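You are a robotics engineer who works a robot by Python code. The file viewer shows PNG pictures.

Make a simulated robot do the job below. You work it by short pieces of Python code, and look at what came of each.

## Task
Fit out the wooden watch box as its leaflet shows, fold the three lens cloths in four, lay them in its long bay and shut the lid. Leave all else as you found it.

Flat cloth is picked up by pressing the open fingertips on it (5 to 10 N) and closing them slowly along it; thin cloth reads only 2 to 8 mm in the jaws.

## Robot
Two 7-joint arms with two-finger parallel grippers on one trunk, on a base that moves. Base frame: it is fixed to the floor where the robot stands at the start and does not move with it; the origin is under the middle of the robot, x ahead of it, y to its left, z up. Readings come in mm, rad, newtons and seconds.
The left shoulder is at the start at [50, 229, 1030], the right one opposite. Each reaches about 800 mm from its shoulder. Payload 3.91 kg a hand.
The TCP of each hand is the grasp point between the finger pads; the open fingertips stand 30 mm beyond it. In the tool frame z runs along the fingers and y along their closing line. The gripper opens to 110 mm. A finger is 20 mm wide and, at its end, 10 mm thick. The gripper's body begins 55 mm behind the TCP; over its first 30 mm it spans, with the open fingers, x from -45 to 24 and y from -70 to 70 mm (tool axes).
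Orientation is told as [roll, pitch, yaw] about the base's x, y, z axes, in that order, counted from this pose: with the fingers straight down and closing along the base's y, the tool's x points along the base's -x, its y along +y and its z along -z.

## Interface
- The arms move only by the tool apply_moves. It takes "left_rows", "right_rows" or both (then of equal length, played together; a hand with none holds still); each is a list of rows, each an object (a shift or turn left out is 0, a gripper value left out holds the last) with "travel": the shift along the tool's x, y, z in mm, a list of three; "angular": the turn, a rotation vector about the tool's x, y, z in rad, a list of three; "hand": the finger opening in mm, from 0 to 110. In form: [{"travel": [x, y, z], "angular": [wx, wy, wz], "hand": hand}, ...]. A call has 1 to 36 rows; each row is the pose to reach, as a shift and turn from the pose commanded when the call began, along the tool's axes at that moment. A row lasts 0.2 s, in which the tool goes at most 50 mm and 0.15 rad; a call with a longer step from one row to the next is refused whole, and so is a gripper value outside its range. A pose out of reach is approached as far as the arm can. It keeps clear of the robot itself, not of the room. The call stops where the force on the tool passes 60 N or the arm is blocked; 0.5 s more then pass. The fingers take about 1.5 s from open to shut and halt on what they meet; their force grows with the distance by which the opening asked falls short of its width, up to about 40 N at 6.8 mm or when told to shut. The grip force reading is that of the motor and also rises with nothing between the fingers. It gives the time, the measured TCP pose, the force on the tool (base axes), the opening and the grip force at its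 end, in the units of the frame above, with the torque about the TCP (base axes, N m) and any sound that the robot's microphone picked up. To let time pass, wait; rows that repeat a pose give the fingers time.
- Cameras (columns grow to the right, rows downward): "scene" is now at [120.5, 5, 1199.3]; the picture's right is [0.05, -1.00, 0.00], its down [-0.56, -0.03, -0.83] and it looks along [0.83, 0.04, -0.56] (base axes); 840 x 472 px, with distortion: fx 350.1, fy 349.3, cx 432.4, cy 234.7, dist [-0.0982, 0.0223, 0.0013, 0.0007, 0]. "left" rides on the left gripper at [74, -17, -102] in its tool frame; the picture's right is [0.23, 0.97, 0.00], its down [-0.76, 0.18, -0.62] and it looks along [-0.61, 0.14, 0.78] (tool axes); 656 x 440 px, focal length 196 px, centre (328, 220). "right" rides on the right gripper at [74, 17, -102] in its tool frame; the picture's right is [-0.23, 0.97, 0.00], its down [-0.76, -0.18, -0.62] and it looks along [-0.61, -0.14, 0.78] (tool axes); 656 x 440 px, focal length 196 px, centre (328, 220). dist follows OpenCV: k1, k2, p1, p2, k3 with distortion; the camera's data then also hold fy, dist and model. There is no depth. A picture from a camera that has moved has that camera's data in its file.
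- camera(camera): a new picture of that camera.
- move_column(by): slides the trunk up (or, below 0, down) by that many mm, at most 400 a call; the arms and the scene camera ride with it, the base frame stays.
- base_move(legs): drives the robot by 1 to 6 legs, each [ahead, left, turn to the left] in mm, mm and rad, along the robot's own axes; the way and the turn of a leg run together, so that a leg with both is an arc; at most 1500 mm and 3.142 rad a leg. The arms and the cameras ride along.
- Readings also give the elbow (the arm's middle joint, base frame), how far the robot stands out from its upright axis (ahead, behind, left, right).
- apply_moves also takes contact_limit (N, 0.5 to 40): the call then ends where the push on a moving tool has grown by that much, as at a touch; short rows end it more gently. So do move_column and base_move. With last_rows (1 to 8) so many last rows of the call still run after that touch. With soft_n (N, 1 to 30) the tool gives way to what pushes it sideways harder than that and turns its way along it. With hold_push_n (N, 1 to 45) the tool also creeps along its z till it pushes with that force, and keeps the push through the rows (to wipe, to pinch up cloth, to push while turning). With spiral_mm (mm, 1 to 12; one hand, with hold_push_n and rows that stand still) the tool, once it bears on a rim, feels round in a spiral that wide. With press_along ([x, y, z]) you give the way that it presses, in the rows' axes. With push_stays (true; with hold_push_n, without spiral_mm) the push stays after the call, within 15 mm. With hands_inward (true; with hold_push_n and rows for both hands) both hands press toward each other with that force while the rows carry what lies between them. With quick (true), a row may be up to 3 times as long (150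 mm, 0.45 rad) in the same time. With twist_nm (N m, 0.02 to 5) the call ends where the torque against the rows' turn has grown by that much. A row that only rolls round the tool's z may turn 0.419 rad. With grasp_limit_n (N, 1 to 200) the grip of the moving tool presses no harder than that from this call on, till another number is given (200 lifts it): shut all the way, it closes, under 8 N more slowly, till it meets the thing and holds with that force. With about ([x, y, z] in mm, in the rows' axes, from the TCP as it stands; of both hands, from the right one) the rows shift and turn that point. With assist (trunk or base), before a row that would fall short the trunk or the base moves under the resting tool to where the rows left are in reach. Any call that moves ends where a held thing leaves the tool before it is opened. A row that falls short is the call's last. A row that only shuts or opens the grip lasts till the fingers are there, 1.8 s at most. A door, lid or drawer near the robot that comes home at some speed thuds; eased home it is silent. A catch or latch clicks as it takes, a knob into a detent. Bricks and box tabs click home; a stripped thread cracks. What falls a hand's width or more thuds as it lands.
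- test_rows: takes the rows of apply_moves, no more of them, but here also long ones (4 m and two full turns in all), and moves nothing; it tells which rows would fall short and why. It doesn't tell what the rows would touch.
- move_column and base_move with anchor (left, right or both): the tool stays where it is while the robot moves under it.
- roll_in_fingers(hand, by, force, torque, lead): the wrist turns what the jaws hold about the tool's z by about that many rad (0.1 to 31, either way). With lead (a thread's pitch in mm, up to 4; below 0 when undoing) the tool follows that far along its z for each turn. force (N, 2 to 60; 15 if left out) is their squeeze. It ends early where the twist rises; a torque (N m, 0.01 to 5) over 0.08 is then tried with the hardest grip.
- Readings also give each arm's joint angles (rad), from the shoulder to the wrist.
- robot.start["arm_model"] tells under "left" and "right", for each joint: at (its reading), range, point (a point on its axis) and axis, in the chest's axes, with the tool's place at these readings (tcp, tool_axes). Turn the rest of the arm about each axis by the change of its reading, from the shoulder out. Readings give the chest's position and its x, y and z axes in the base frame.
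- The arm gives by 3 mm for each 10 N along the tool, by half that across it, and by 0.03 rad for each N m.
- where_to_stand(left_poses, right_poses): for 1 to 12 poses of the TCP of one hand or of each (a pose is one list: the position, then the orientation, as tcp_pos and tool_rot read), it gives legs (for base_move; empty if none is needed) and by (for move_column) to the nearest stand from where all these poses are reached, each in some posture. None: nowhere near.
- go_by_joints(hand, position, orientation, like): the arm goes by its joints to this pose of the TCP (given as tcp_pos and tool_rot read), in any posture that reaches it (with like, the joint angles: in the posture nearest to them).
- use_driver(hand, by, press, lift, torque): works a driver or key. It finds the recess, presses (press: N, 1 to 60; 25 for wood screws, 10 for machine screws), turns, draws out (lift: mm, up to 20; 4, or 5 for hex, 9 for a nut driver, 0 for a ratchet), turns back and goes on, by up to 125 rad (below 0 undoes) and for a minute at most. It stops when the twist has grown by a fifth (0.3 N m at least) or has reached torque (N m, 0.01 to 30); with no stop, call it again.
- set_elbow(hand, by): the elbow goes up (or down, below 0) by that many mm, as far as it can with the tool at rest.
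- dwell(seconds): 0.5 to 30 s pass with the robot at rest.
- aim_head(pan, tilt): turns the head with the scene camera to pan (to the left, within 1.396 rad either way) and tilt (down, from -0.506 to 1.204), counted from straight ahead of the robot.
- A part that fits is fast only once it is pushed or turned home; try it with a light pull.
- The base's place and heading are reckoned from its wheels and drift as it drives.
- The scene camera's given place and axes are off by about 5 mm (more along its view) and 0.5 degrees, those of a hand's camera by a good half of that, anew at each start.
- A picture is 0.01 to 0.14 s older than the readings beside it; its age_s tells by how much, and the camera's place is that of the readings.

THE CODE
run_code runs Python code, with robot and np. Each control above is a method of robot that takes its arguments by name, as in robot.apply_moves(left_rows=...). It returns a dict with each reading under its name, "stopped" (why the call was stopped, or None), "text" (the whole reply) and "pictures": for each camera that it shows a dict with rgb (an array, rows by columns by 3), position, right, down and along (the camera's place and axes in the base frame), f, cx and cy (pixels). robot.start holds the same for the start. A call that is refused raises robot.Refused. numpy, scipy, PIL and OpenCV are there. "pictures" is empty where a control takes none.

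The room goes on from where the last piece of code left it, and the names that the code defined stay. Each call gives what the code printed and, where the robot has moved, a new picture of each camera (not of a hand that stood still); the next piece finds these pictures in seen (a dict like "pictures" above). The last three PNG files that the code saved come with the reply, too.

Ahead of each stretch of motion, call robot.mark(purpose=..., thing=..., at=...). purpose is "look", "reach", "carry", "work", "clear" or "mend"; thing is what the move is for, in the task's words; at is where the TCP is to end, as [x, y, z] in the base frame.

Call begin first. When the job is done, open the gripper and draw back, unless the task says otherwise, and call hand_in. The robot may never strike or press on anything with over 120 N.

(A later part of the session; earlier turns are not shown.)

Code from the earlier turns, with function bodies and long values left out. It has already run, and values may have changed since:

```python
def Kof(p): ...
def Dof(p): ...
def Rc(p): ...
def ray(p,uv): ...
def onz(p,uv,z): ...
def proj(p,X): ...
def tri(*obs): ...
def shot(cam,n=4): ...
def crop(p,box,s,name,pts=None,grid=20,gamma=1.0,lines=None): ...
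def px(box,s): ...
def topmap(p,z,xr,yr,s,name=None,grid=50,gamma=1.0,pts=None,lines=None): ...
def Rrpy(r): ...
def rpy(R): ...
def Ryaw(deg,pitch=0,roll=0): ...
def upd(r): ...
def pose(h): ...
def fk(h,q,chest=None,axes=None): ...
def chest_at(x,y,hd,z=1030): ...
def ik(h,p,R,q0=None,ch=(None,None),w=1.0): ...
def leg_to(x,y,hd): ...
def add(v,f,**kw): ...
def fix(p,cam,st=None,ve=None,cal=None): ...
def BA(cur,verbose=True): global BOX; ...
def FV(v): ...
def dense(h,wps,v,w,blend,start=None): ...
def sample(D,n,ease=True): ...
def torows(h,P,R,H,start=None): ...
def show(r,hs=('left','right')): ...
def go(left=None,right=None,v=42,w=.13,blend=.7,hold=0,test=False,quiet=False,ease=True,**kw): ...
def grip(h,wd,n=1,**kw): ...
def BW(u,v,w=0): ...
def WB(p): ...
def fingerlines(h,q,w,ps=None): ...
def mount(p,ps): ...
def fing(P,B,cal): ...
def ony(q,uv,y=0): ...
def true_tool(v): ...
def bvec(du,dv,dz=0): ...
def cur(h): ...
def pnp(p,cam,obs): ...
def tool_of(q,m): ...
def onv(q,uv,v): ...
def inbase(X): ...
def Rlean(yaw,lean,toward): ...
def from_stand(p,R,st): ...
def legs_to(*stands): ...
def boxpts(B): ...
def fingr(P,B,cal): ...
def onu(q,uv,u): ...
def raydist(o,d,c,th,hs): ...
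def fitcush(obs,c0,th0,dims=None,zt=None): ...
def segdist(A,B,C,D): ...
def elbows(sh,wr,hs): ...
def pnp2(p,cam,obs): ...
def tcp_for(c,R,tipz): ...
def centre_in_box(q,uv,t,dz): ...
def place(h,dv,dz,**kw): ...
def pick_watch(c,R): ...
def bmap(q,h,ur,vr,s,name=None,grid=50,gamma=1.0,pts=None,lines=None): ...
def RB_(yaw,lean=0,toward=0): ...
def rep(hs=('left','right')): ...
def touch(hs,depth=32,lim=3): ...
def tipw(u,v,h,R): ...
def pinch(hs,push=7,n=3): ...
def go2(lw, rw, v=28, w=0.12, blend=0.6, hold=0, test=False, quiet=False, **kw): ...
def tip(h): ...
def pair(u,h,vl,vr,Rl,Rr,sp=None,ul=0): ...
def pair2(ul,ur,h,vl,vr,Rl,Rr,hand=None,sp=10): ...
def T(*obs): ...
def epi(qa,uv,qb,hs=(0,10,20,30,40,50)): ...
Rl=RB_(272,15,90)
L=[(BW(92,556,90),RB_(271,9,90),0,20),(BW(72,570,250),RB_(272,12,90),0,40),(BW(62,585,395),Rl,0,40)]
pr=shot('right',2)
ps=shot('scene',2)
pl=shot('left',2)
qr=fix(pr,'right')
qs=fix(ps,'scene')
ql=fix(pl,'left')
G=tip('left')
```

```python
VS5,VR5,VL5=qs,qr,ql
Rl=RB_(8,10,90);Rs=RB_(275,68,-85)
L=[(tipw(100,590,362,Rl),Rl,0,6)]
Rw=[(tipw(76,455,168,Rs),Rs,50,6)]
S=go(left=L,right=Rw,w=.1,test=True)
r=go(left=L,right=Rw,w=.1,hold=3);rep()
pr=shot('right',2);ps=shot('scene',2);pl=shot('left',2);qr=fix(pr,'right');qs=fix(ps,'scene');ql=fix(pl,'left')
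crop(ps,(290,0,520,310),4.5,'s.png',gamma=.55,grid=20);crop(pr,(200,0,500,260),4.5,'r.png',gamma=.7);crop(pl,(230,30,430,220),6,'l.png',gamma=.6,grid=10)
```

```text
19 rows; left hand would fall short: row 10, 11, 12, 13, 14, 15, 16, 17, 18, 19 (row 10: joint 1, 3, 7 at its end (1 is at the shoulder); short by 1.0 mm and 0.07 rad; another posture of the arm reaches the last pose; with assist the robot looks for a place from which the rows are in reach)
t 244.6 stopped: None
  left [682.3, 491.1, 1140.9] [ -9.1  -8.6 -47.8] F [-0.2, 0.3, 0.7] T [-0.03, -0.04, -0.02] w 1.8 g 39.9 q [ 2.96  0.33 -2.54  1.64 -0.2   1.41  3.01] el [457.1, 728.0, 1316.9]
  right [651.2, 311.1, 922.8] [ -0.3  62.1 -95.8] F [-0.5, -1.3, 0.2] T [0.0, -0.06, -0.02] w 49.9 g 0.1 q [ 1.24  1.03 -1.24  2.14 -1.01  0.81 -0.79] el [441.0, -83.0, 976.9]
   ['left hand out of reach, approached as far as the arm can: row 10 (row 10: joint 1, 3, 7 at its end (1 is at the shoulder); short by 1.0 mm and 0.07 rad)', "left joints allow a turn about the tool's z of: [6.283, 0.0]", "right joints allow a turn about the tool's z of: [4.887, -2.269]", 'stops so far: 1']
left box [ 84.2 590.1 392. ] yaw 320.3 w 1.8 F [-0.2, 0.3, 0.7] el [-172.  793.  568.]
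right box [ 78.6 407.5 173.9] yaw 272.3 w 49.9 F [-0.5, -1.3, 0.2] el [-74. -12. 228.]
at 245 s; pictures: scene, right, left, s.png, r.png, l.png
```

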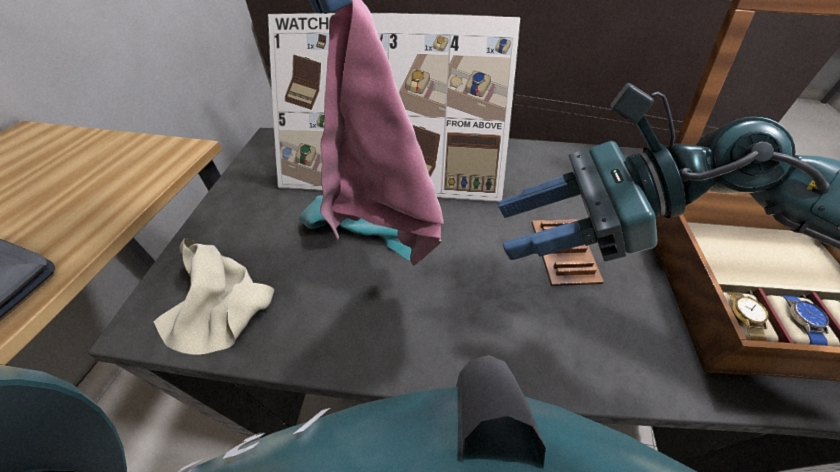

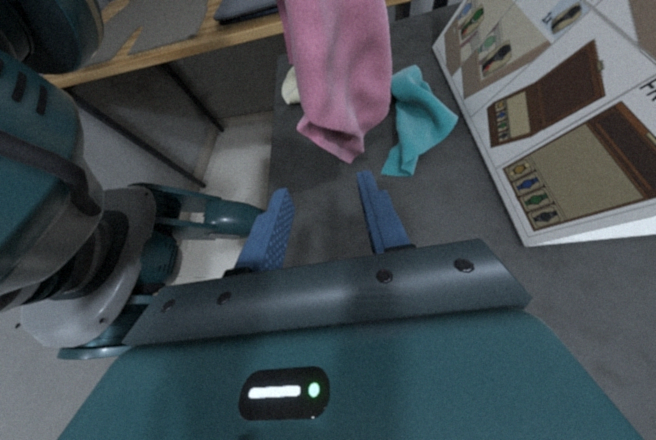

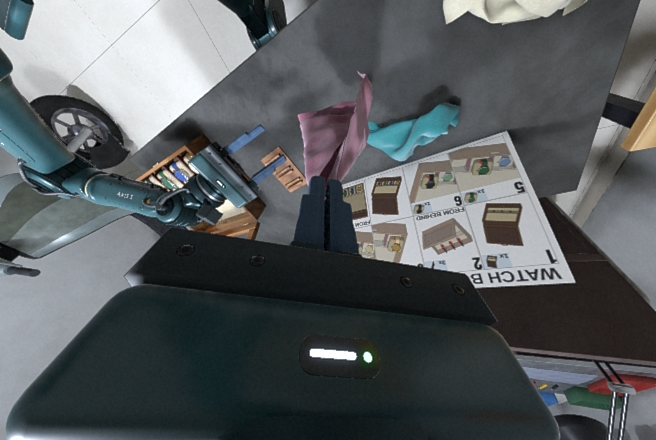

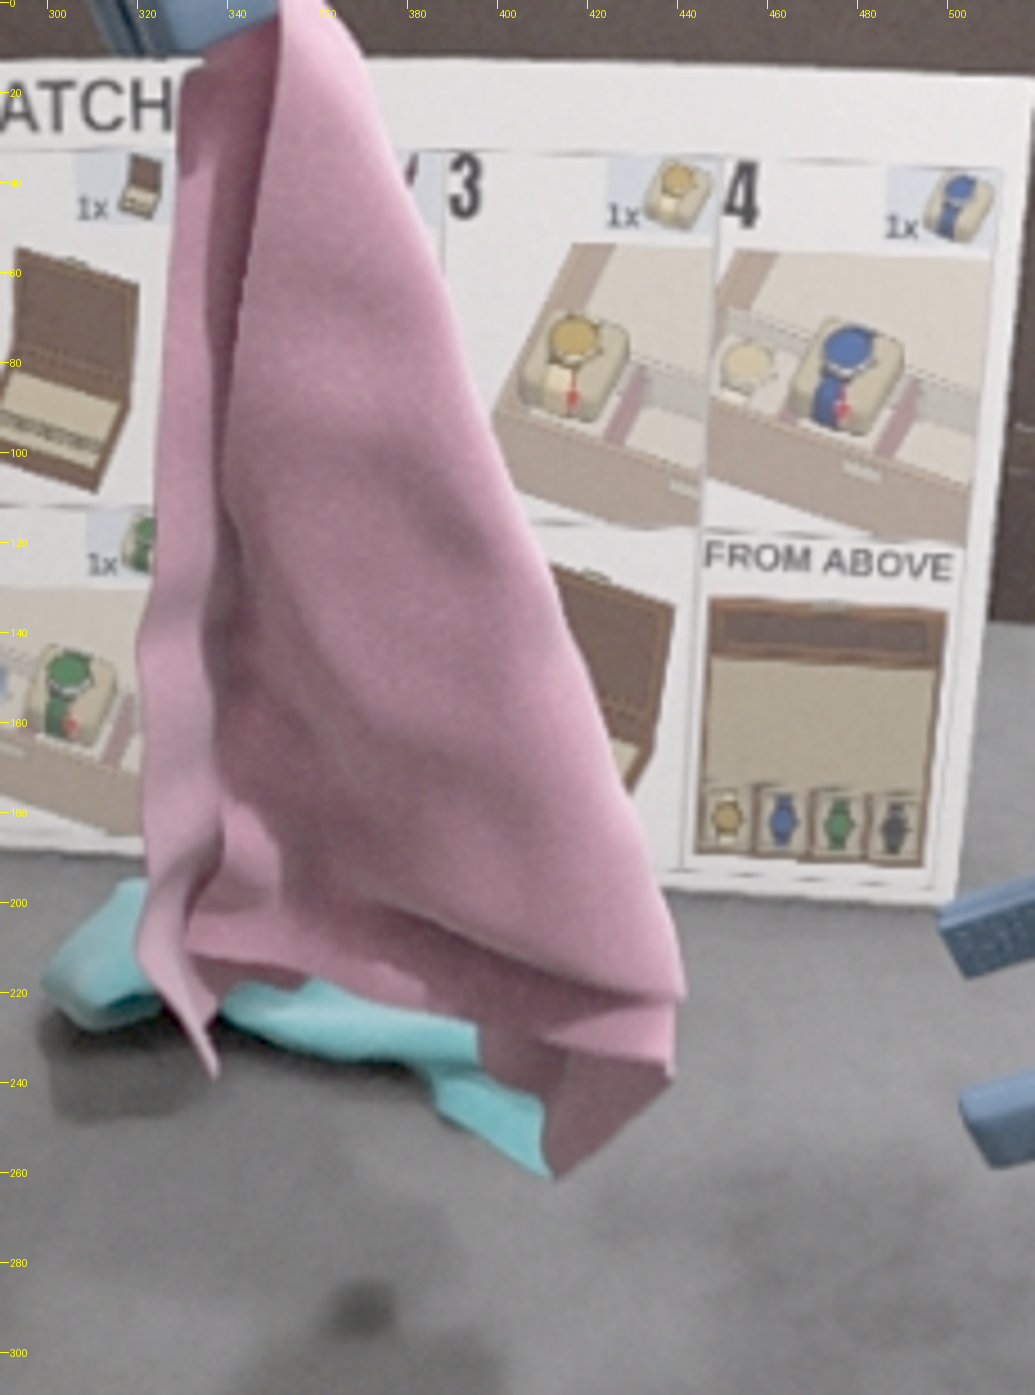

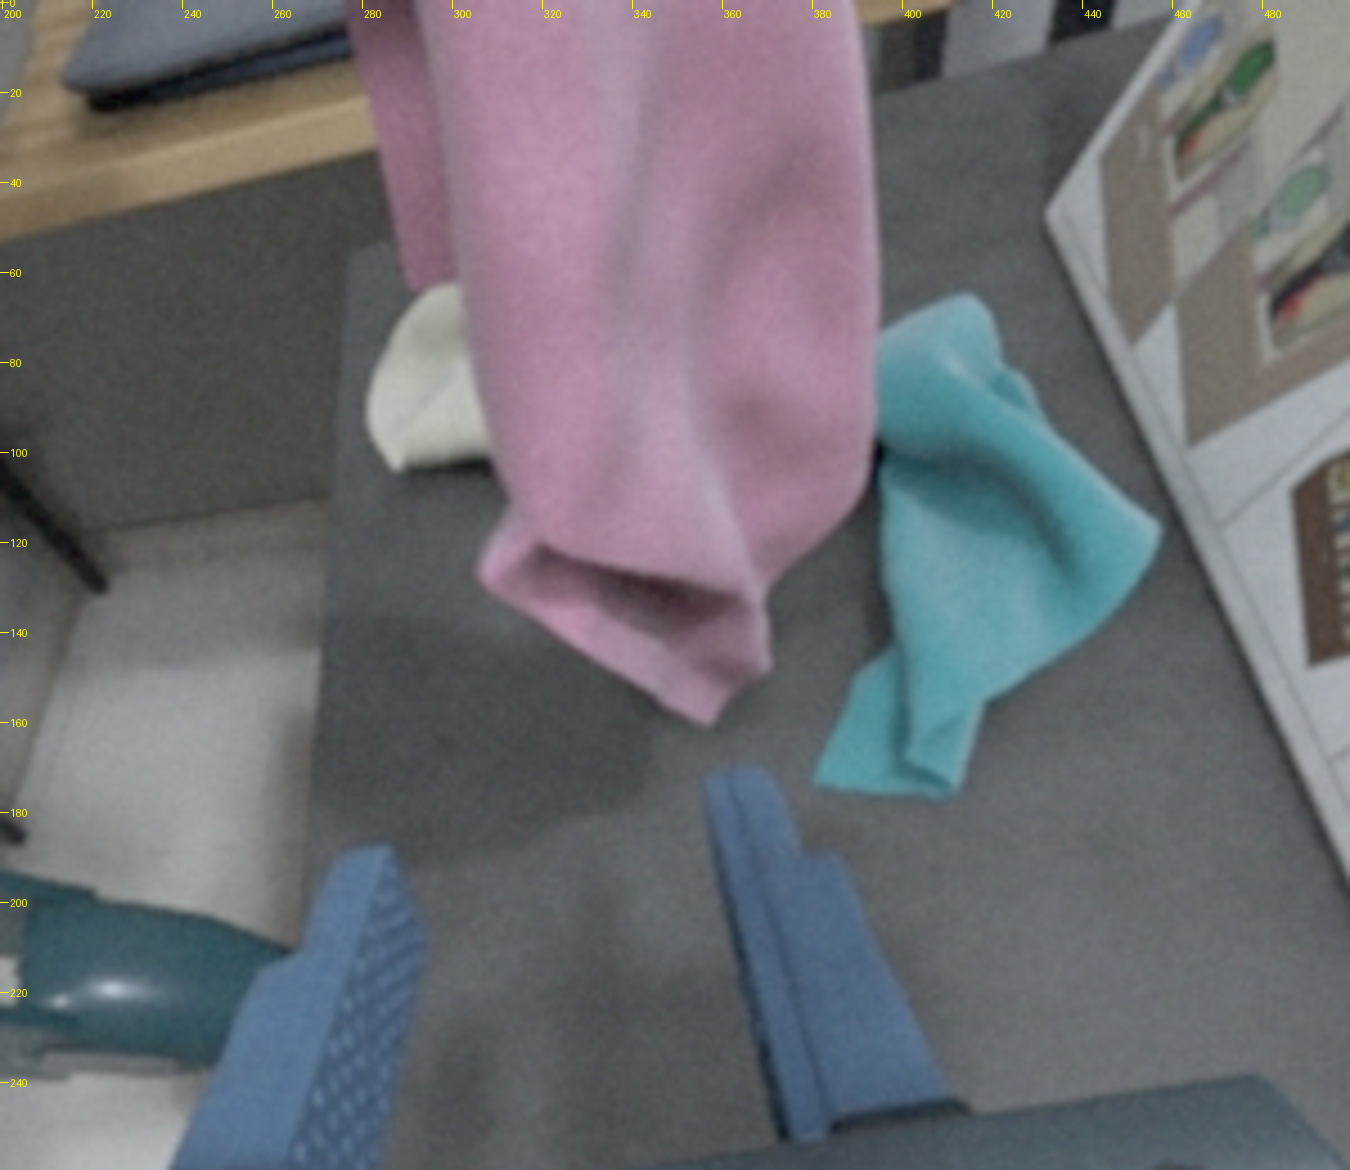

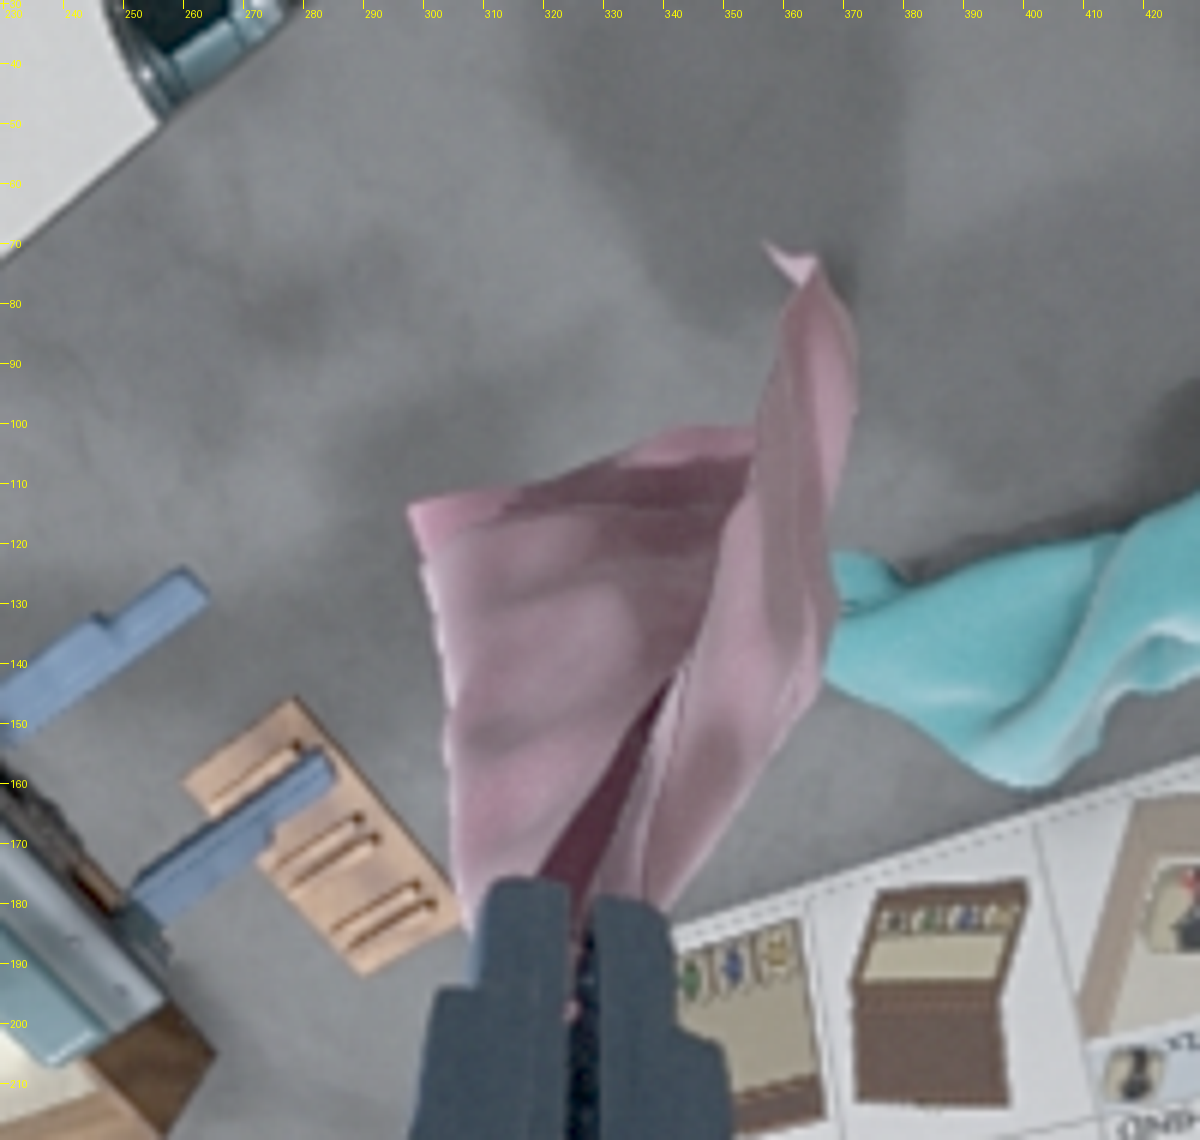

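```python
pr=shot('right',2);ps=shot('scene',2);pl=shot('left',2);qr=fix(pr,'right');qs=fix(ps,'scene');ql=fix(pl,'left')
crop(ps,(300,170,380,260),10,'s.png',gamma=.55,grid=10);crop(pl,(335,55,395,135),10,'l.png',gamma=.6,grid=10)
G=tip('left');print(G)
print(T((qs,(337.5,239)),(ql,(357,69.5))))
for yaw,u,v in[(320,180,520),(335,190,520),(345,200,540),(320,200,480)]:
    Rl=RB_(yaw,14,150)
    print(yaw,u,v,end=' ');S=go(left=[(tipw(u,v,365,Rl),Rl,0,10)],test=True)
```

```text
[ 84.538 583.609 362.687]
(array([ 45.6, 608.8, 155.3]), array([0.6, 0.6]))
320 180 520 13 rows; every row is in reach
335 190 520 14 rows; left hand would fall short: row 4, 5, 6, 7, 8, 9, 10, 11, 12, 13, 14 (row 4: joint 1, 3, 7 at its end (1 is at the shoulder); short by 8.0 mm and 0.052 rad; another posture of the arm reaches the last pose; with assist the robot looks for a place from which the rows are in reach)
345 200 540 14 rows; left hand would fall short: row 2, 3, 4, 5, 6, 7, 8, 9, 10, 11, 12, 13, 14 (row 2: joint 1, 3, 7 at its end (1 is at the shoulder); short by 5.0 mm and 0.035 rad; another posture of the arm reaches the last pose; with assist the robot looks for a place from which the rows are in reach)
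320 200 480 17 rows; every row is in reach
at 246 s; pictures: scene, s.png, l.png
```

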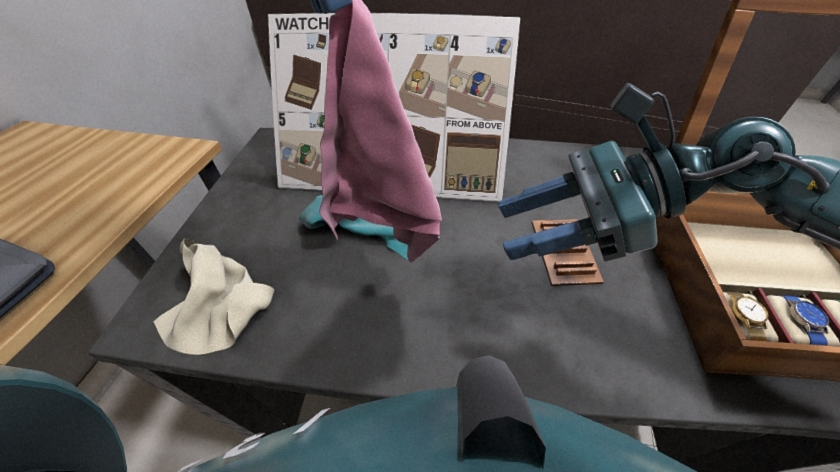

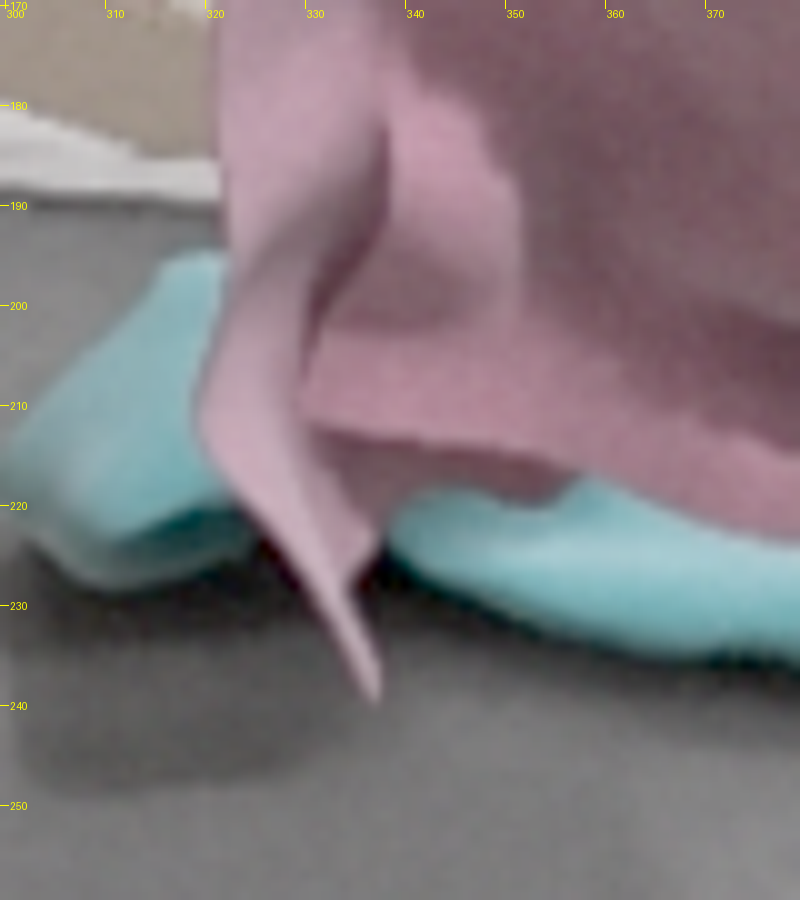

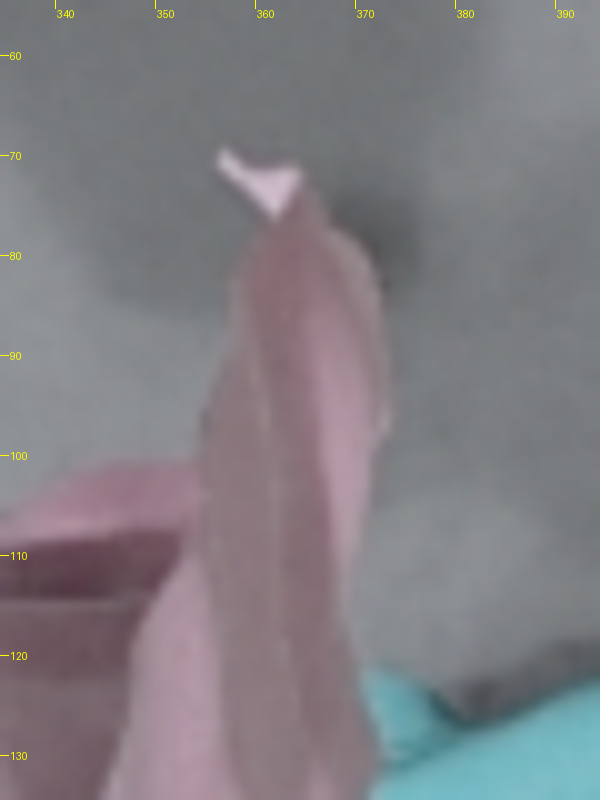

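```python
Rl=RB_(318,14,150);Rs=RB_(220,65,220)
C=np.array([198-39,485+25,368-207.])
zt=Rs[:,2];Cw=BW(*C)
L=[(tipw(165,570,368,RB_(318,12,125)),RB_(318,12,125),0,14),(tipw(198,485,368,Rl),Rl,0,12)]
Rw=[(tipw(62,425,178,RB_(245,63,245)),RB_(245,63,245),50,10),(Cw-zt*(30+55),Rs,54,10)]
S=go(left=L,right=Rw,w=.1,test=True)
q=None
for i in range(0,len(S['right'][0]),3):
    q,e=ik('right',S['right'][0][i],S['right'][1][i],q);print(i,WB(S['right'][0][i]).round(),q.round(2),round(e,1),WB(fk('right',q)[0][3]).round())
q,e=ik('right',Cw-zt*10,Rs,q);print(q.round(2),e)
```

```text
15 rows; right hand would fall short: row 7, 8, 9, 10, 11, 12 (row 7: joint 4 at its end (1 is at the shoulder); short by 5.0 mm and 0.07 rad; another posture of the arm reaches the last pose; with assist the robot looks for a place from which the rows are in reach)
0 [ 76. 407. 176.] [ 1.25  1.06 -1.25  2.18 -1.05  0.76 -0.72] 0.0 [-80. -17. 232.]
3 [ 60. 403. 186.] [ 1.26  1.16 -1.26  2.41 -1.53  0.59 -0.12] 0.0 [-107.  -33.  242.]
6 [ 58. 410. 192.] [ 1.15  1.09 -1.13  2.49 -1.97  0.71  0.39] 10.0 [-94. -24. 224.]
9 [ 76. 431. 194.] [ 1.09  0.9  -1.06  2.49 -2.28  0.94  0.69] 10.5 [-56.  11. 193.]
12 [ 93. 452. 196.] [ 1.06  0.71 -1.08  2.49 -2.55  1.2   0.89] 3.0 [-22.  55. 168.]
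[ 1.04  0.5  -1.17  2.23 -2.74  1.17  0.9 ] 0.0024867592642413734
at 246 s; pictures: scene
```

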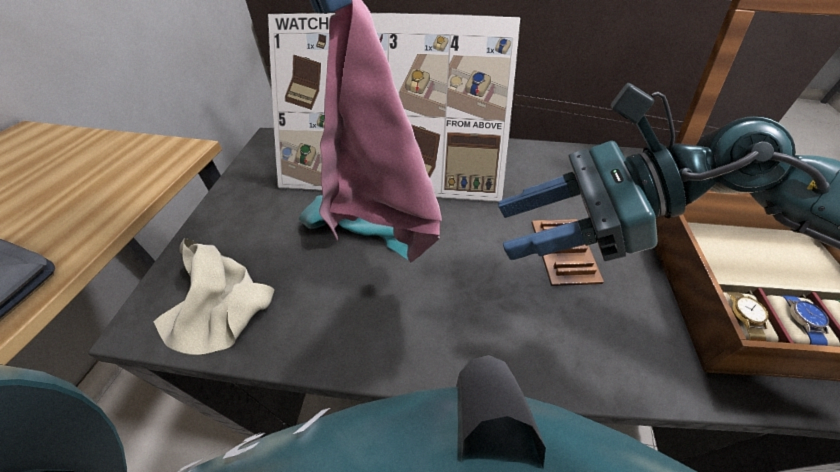

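```python
Rl=RB_(320,14,150);Rs=RB_(226,58,226)
gu,gv,gh=200,555,378
C=np.array([gu-39,gv+25,gh-207.])
zt=Rs[:,2];Cw=BW(*C)
L=[(tipw(170,578,374,RB_(319,12,130)),RB_(319,12,130),0,14),(tipw(gu,gv,gh,Rl),Rl,0,8)]
Rw=[(tipw(80,462,180,RB_(258,60,258)),RB_(258,60,258),50,6),(Cw-zt*(30+55),Rs,54,12)]
S=go(left=L,right=Rw,w=.1,test=True)
for h in('left','right'):
  q=None
  for i in list(range(0,len(S[h][0]),3))+[-1]:
    q,e=ik(h,S[h][0][i],S[h][1][i],q);print(h,i,WB(S[h][0][i]+30*S[h][1][i][:,2]).round(),q.round(2),round(e,1),WB(fk(h,q)[0][3]).round())
q,e=ik('right',Cw-zt*10,Rs,q);print(q.round(2),e)
```

```text
16 rows; every row is in reach
left 0 [ 90. 583. 363.] [ 2.95  0.32 -2.55  1.62 -0.2   1.41  2.98] 3.5 [-168.  789.  569.]
left 3 [121. 581. 367.] [ 2.89  0.28 -2.55  1.52 -0.23  1.4   2.98] 0.0 [-152.  776.  568.]
left 6 [152. 579. 372.] [ 2.83  0.23 -2.55  1.42 -0.27  1.4   2.95] 0.0 [-134.  762.  565.]
left 9 [176. 573. 375.] [ 2.79  0.19 -2.55  1.34 -0.29  1.4   2.94] 0.0 [-121.  749.  562.]
left 12 [190. 563. 377.] [ 2.77  0.14 -2.54  1.29 -0.3   1.38  2.95] 0.0 [-113.  735.  561.]
left 15 [200. 555. 378.] [ 2.75  0.11 -2.54  1.25 -0.3   1.37  2.96] 0.0 [-108.  725.  559.]
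left -1 [200. 555. 378.] [ 2.75  0.11 -2.54  1.25 -0.3   1.37  2.96] 0.0 [-108.  725.  559.]
right 0 [ 78. 437. 162.] [ 1.25  1.03 -1.25  2.15 -1.04  0.78 -0.74] 0.0 [-74. -12. 230.]
right 3 [ 79. 450. 171.] [ 1.33  1.02 -1.3   2.24 -1.25  0.69 -0.43] 0.0 [-68. -11. 242.]
right 6 [ 83. 467. 181.] [ 1.38  0.97 -1.32  2.31 -1.57  0.67 -0.02] 0.0 [-54.  -1. 248.]
right 9 [100. 496. 188.] [ 1.36  0.81 -1.27  2.34 -2.    0.82  0.5 ] 0.0 [-18.  33. 238.]
right 12 [117. 525. 195.] [ 1.38  0.61 -1.26  2.31 -2.27  1.07  0.84] 0.0 [ 19.  82. 234.]
right 15 [129. 546. 200.] [ 1.41  0.45 -1.28  2.26 -2.39  1.25  1.01] 0.0 [ 42. 125. 239.]
right -1 [129. 546. 200.] [ 1.41  0.45 -1.28  2.26 -2.39  1.25  1.01] 0.0 [ 42. 125. 239.]
[ 1.35  0.32 -1.37  2.03 -2.5   1.13  0.97] 0.0016722804629708701
at 246 s; pictures: scene
```

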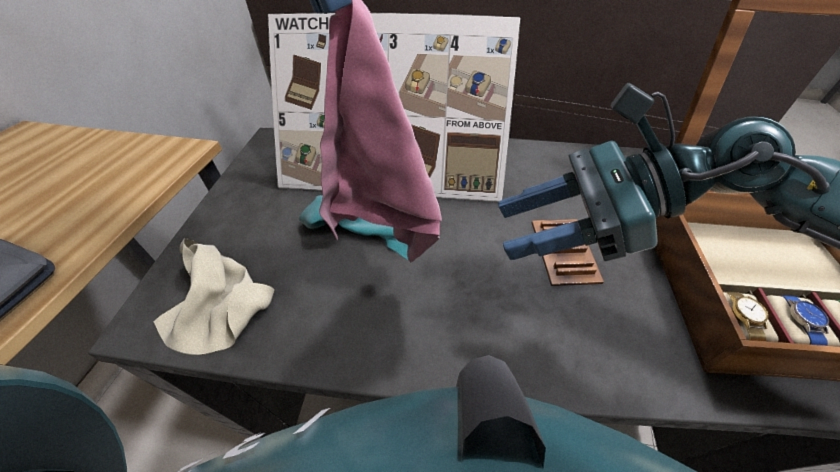

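```python
r=go(left=L,right=Rw,w=.1,hold=2);rep()
pr=shot('right',2);ps=shot('scene',2);pl=shot('left',2);qr=fix(pr,'right');qs=fix(ps,'scene');ql=fix(pl,'left')
crop(ps,(320,80,480,260),6,'s.png',gamma=.55,grid=10,pts=proj(qs,Cw));crop(pr,(220,20,460,260),5,'r.png',gamma=.7,pts=proj(qr,Cw));crop(pl,(270,30,400,190),7,'l.png',gamma=.6,grid=10,pts=proj(ql,Cw))
```

```text
t 250.4 stopped: None
  left [786.3, 445.0, 1155.8] [  2.5 -13.8 -48.1] F [-0.5, 0.6, 0.6] T [-0.08, -0.02, -0.02] w 1.8 g 40.0 q [ 2.72  0.16 -2.46  1.25 -0.39  1.39  3.02] el [519.9, 662.9, 1302.9]
  right [699.5, 426.0, 965.4] [   0.3   57.9 -141.8] F [0.5, -0.9, 0.7] T [-0.04, 0.05, 0.19] w 53.9 g 0.0 q [ 1.53  0.48 -1.39  2.26 -2.37  1.17  1.1 ] el [573.8, 29.8, 1020.8]
   ["left joints allow a turn about the tool's z of: [6.283, 0.0]", "right joints allow a turn about the tool's z of: [2.793, -5.411]", 'stops so far: 1']
left box [193.6 559.  406.9] yaw 320.0 w 1.8 F [-0.5, 0.6, 0.6] el [-101.  737.  554.]
right box [110.3 528.  216.5] yaw 226.2 w 53.9 F [0.5, -0.9, 0.7] el [ 41. 118. 272.]
at 251 s; pictures: scene, right, left, s.png, r.png, l.png
```

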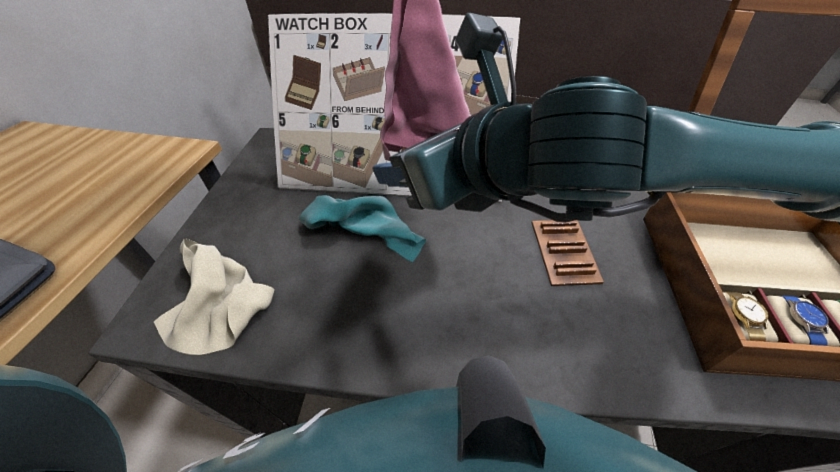

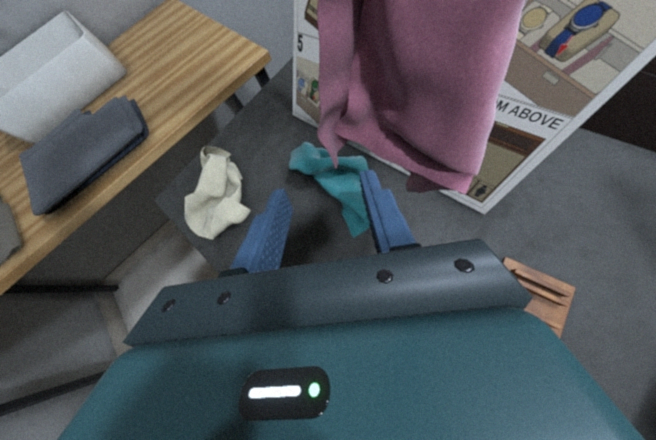

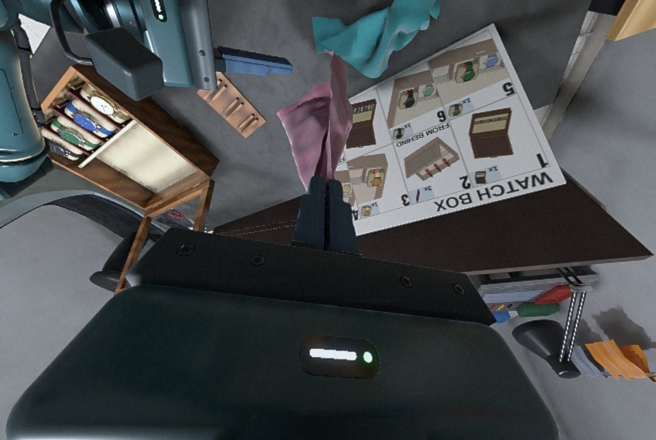

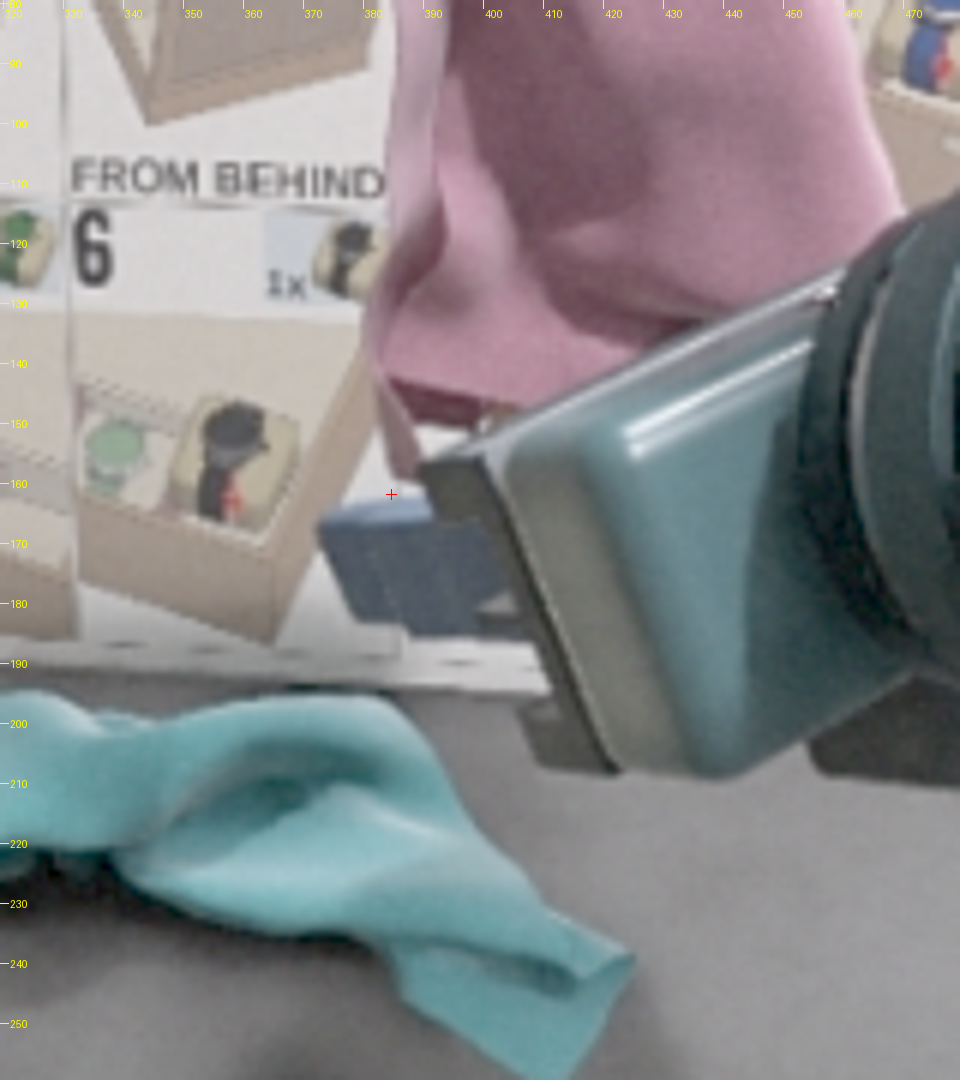

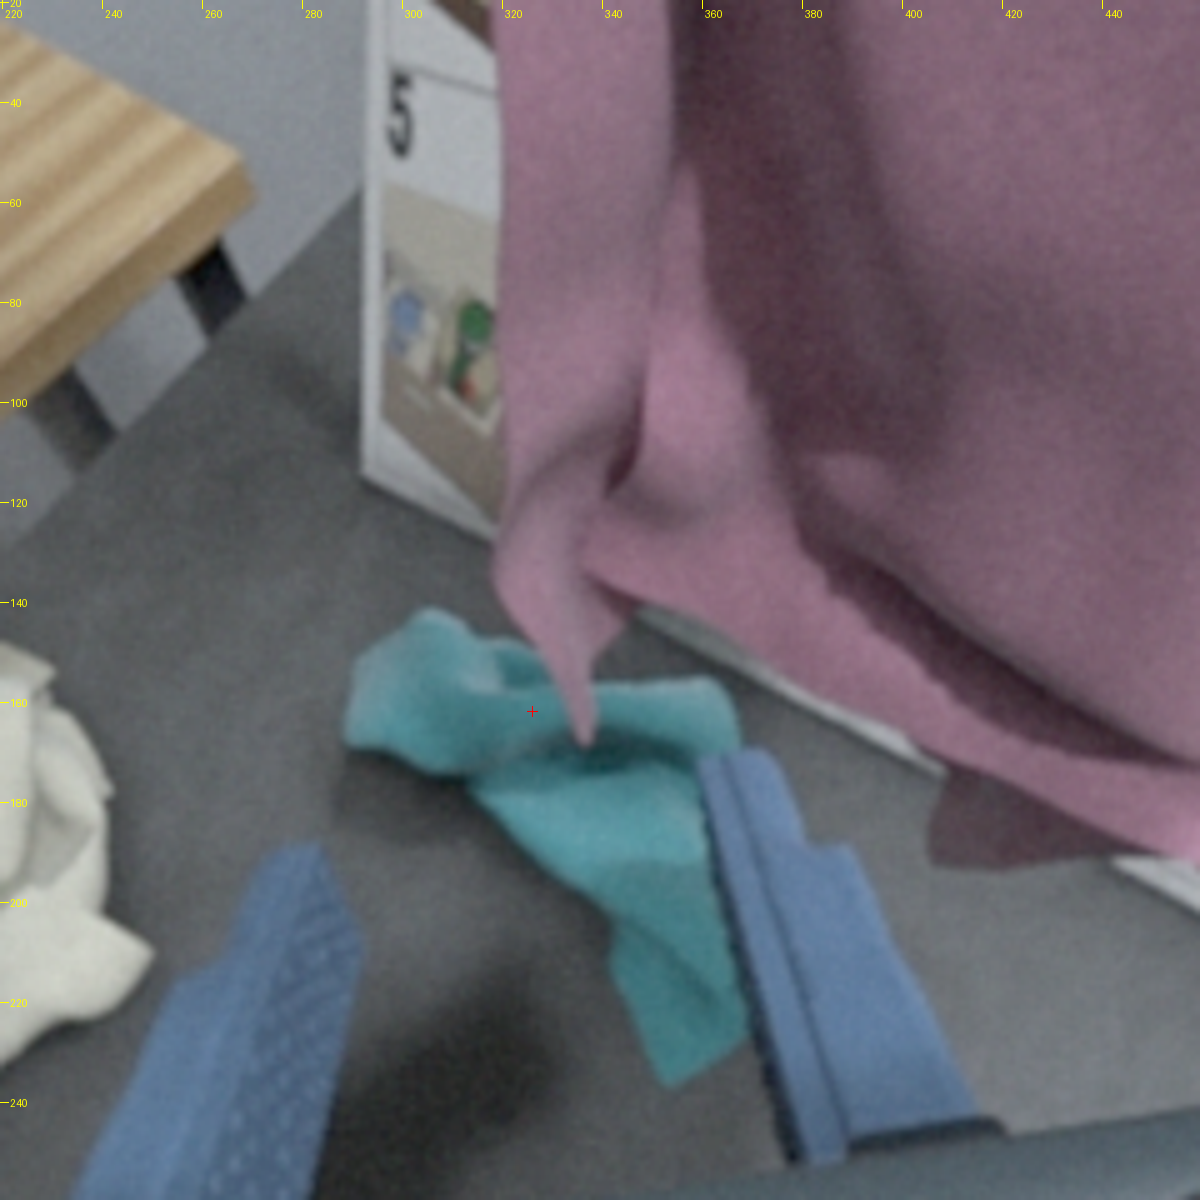

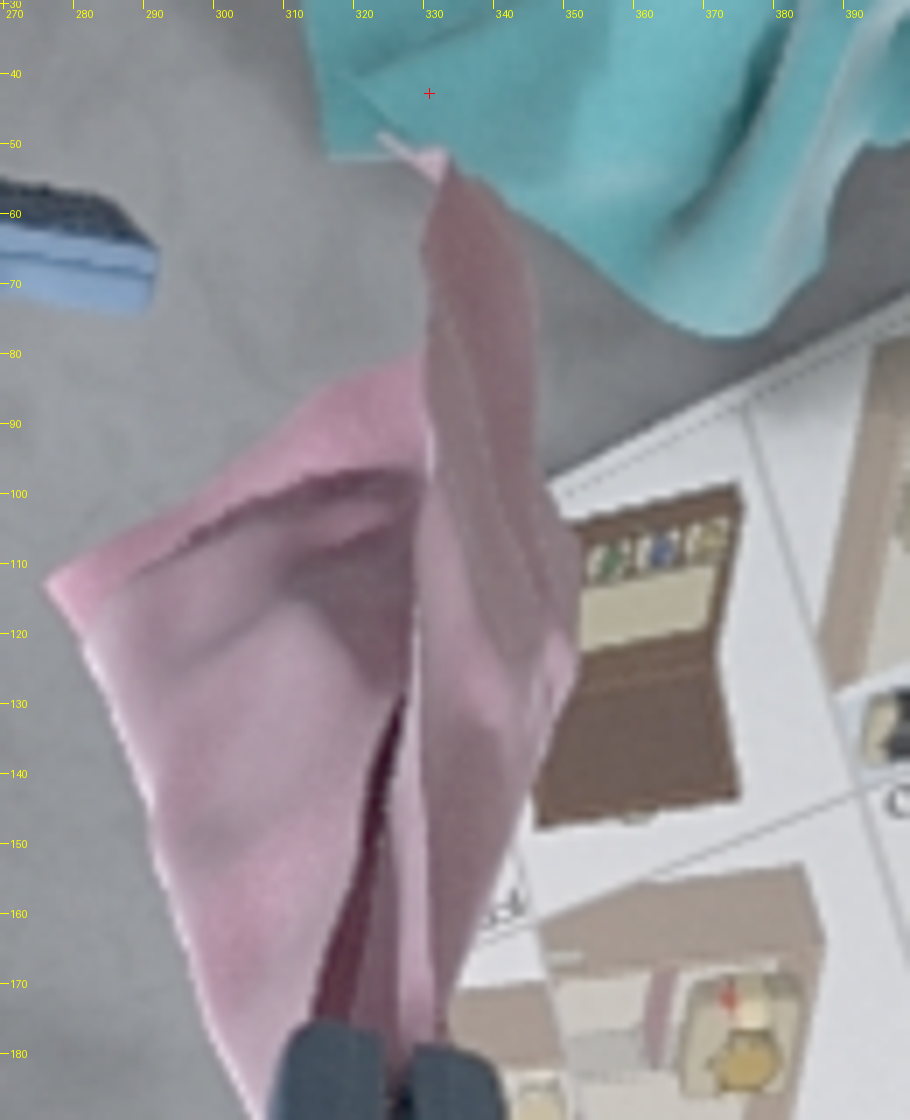

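```python
pr=shot('right',1);pl=shot('left',1);qr=fix(pr,'right');ql=fix(pl,'left')
crop(pr,(300,90,380,185),10,'r.png',gamma=.6,grid=10);crop(pl,(310,35,360,95),14,'l.png',gamma=.6,grid=10)
p,R=pose('right')
for n,obs in[('tip',[(qr,(336.5,169)),(ql,(323.5,48.5))]),('bend',[(qr,(319,137)),(ql,(333,51))]),('low',[(qr,(338,152)),(ql,(332,55))])]:
    X,e=tri(*obs);print(n,WB(X).round(1),e.round(1),'tool',(R.T@(X-p)).round(1))
```

```text
tip [162.5 569.  165.8] [0.1 0.1] tool [-8.1  8.9 82.6]
bend [163.5 581.7 201. ] [0. 0.] tool [27.   1.  72.2]
low [173.1 575.8 173.3] [1.5 1.5] tool [ 4.8 11.9 89. ]
at 251 s; pictures: r.png, l.png
```

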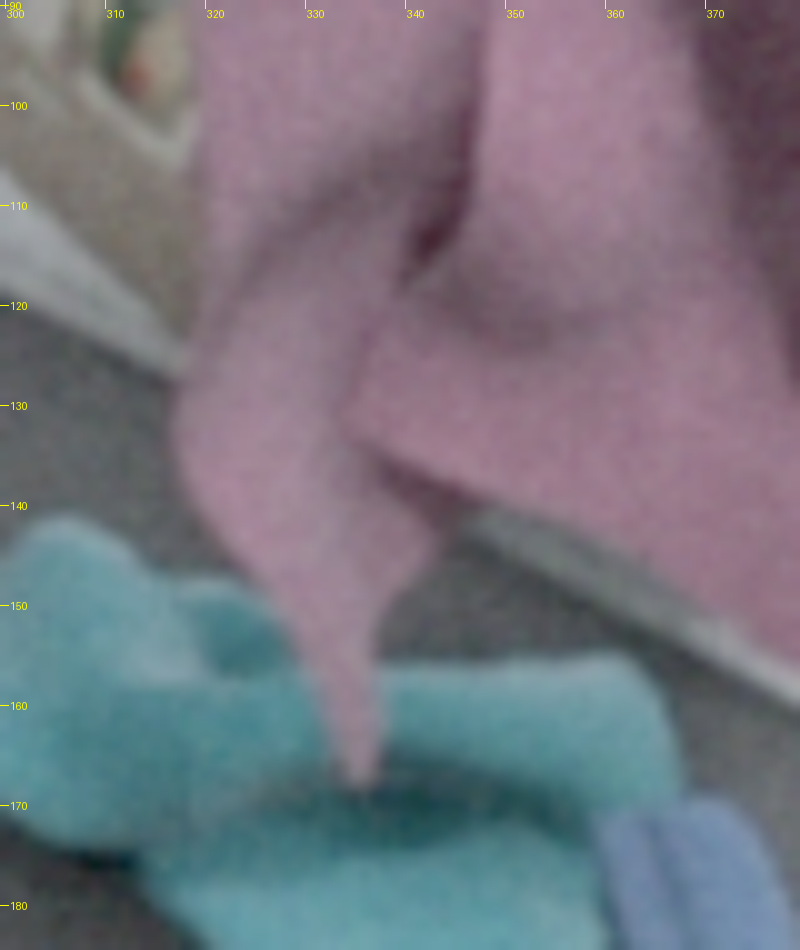

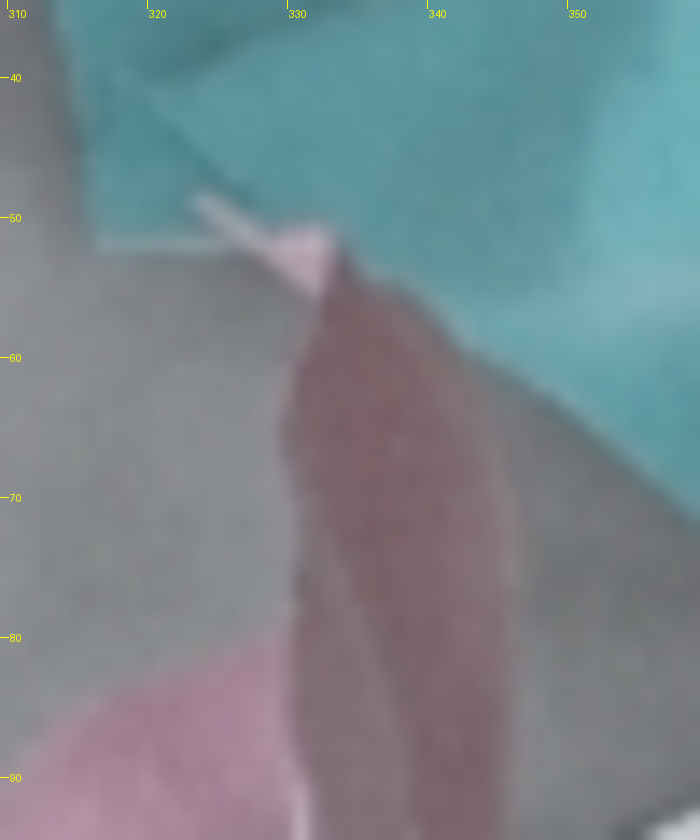

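```python
p,R=pose('right')
r=go(right=[(p+R@[3,7,40],R,38,16),(p+R@[4,7,70],R,32,10)])
r=grip('right',0);rep()
pr=shot('right',1);pl=shot('left',1);ps=shot('scene',1)
crop(pr,(240,40,440,260),5,'r.png',gamma=.6);crop(pl,(250,20,400,190),6,'l.png',gamma=.6)
```

```text
t 252.4 stopped: None
  right [751.9, 458.4, 931.8] [   0.4   57.8 -141.7] F [0.2, -1.1, 0.1] T [0.0, -0.01, 0.17] w 33.0 g 0.0 q [ 1.46  0.36 -1.45  2.03 -2.45  1.07  1.03] el [591.3, 63.1, 998.0]
   ["right joints allow a turn about the tool's z of: [2.793, -5.411]", 'stops so far: 1']
t 253.4 stopped: None
  right [751.9, 458.4, 931.8] [   0.4   57.8 -141.7] F [0.2, -1.2, 0.2] T [0.01, -0.01, 0.19] w 1.8 g 39.8 q [ 1.46  0.36 -1.45  2.03 -2.45  1.07  1.03] el [591.3, 63.1, 998.0]
   ["right joints allow a turn about the tool's z of: [2.793, -5.411]", 'stops so far: 1']
left box [193.6 559.  406.9] yaw 320.0 w 1.8 F [-0.2, 0.4, 0.8] el [-101.  737.  554.]
right box [157.7 567.5 182.9] yaw 226.4 w 1.8 F [0.2, -1.2, 0.2] el [ 54. 154. 249.]
at 254 s; pictures: scene, right, r.png, l.png
```

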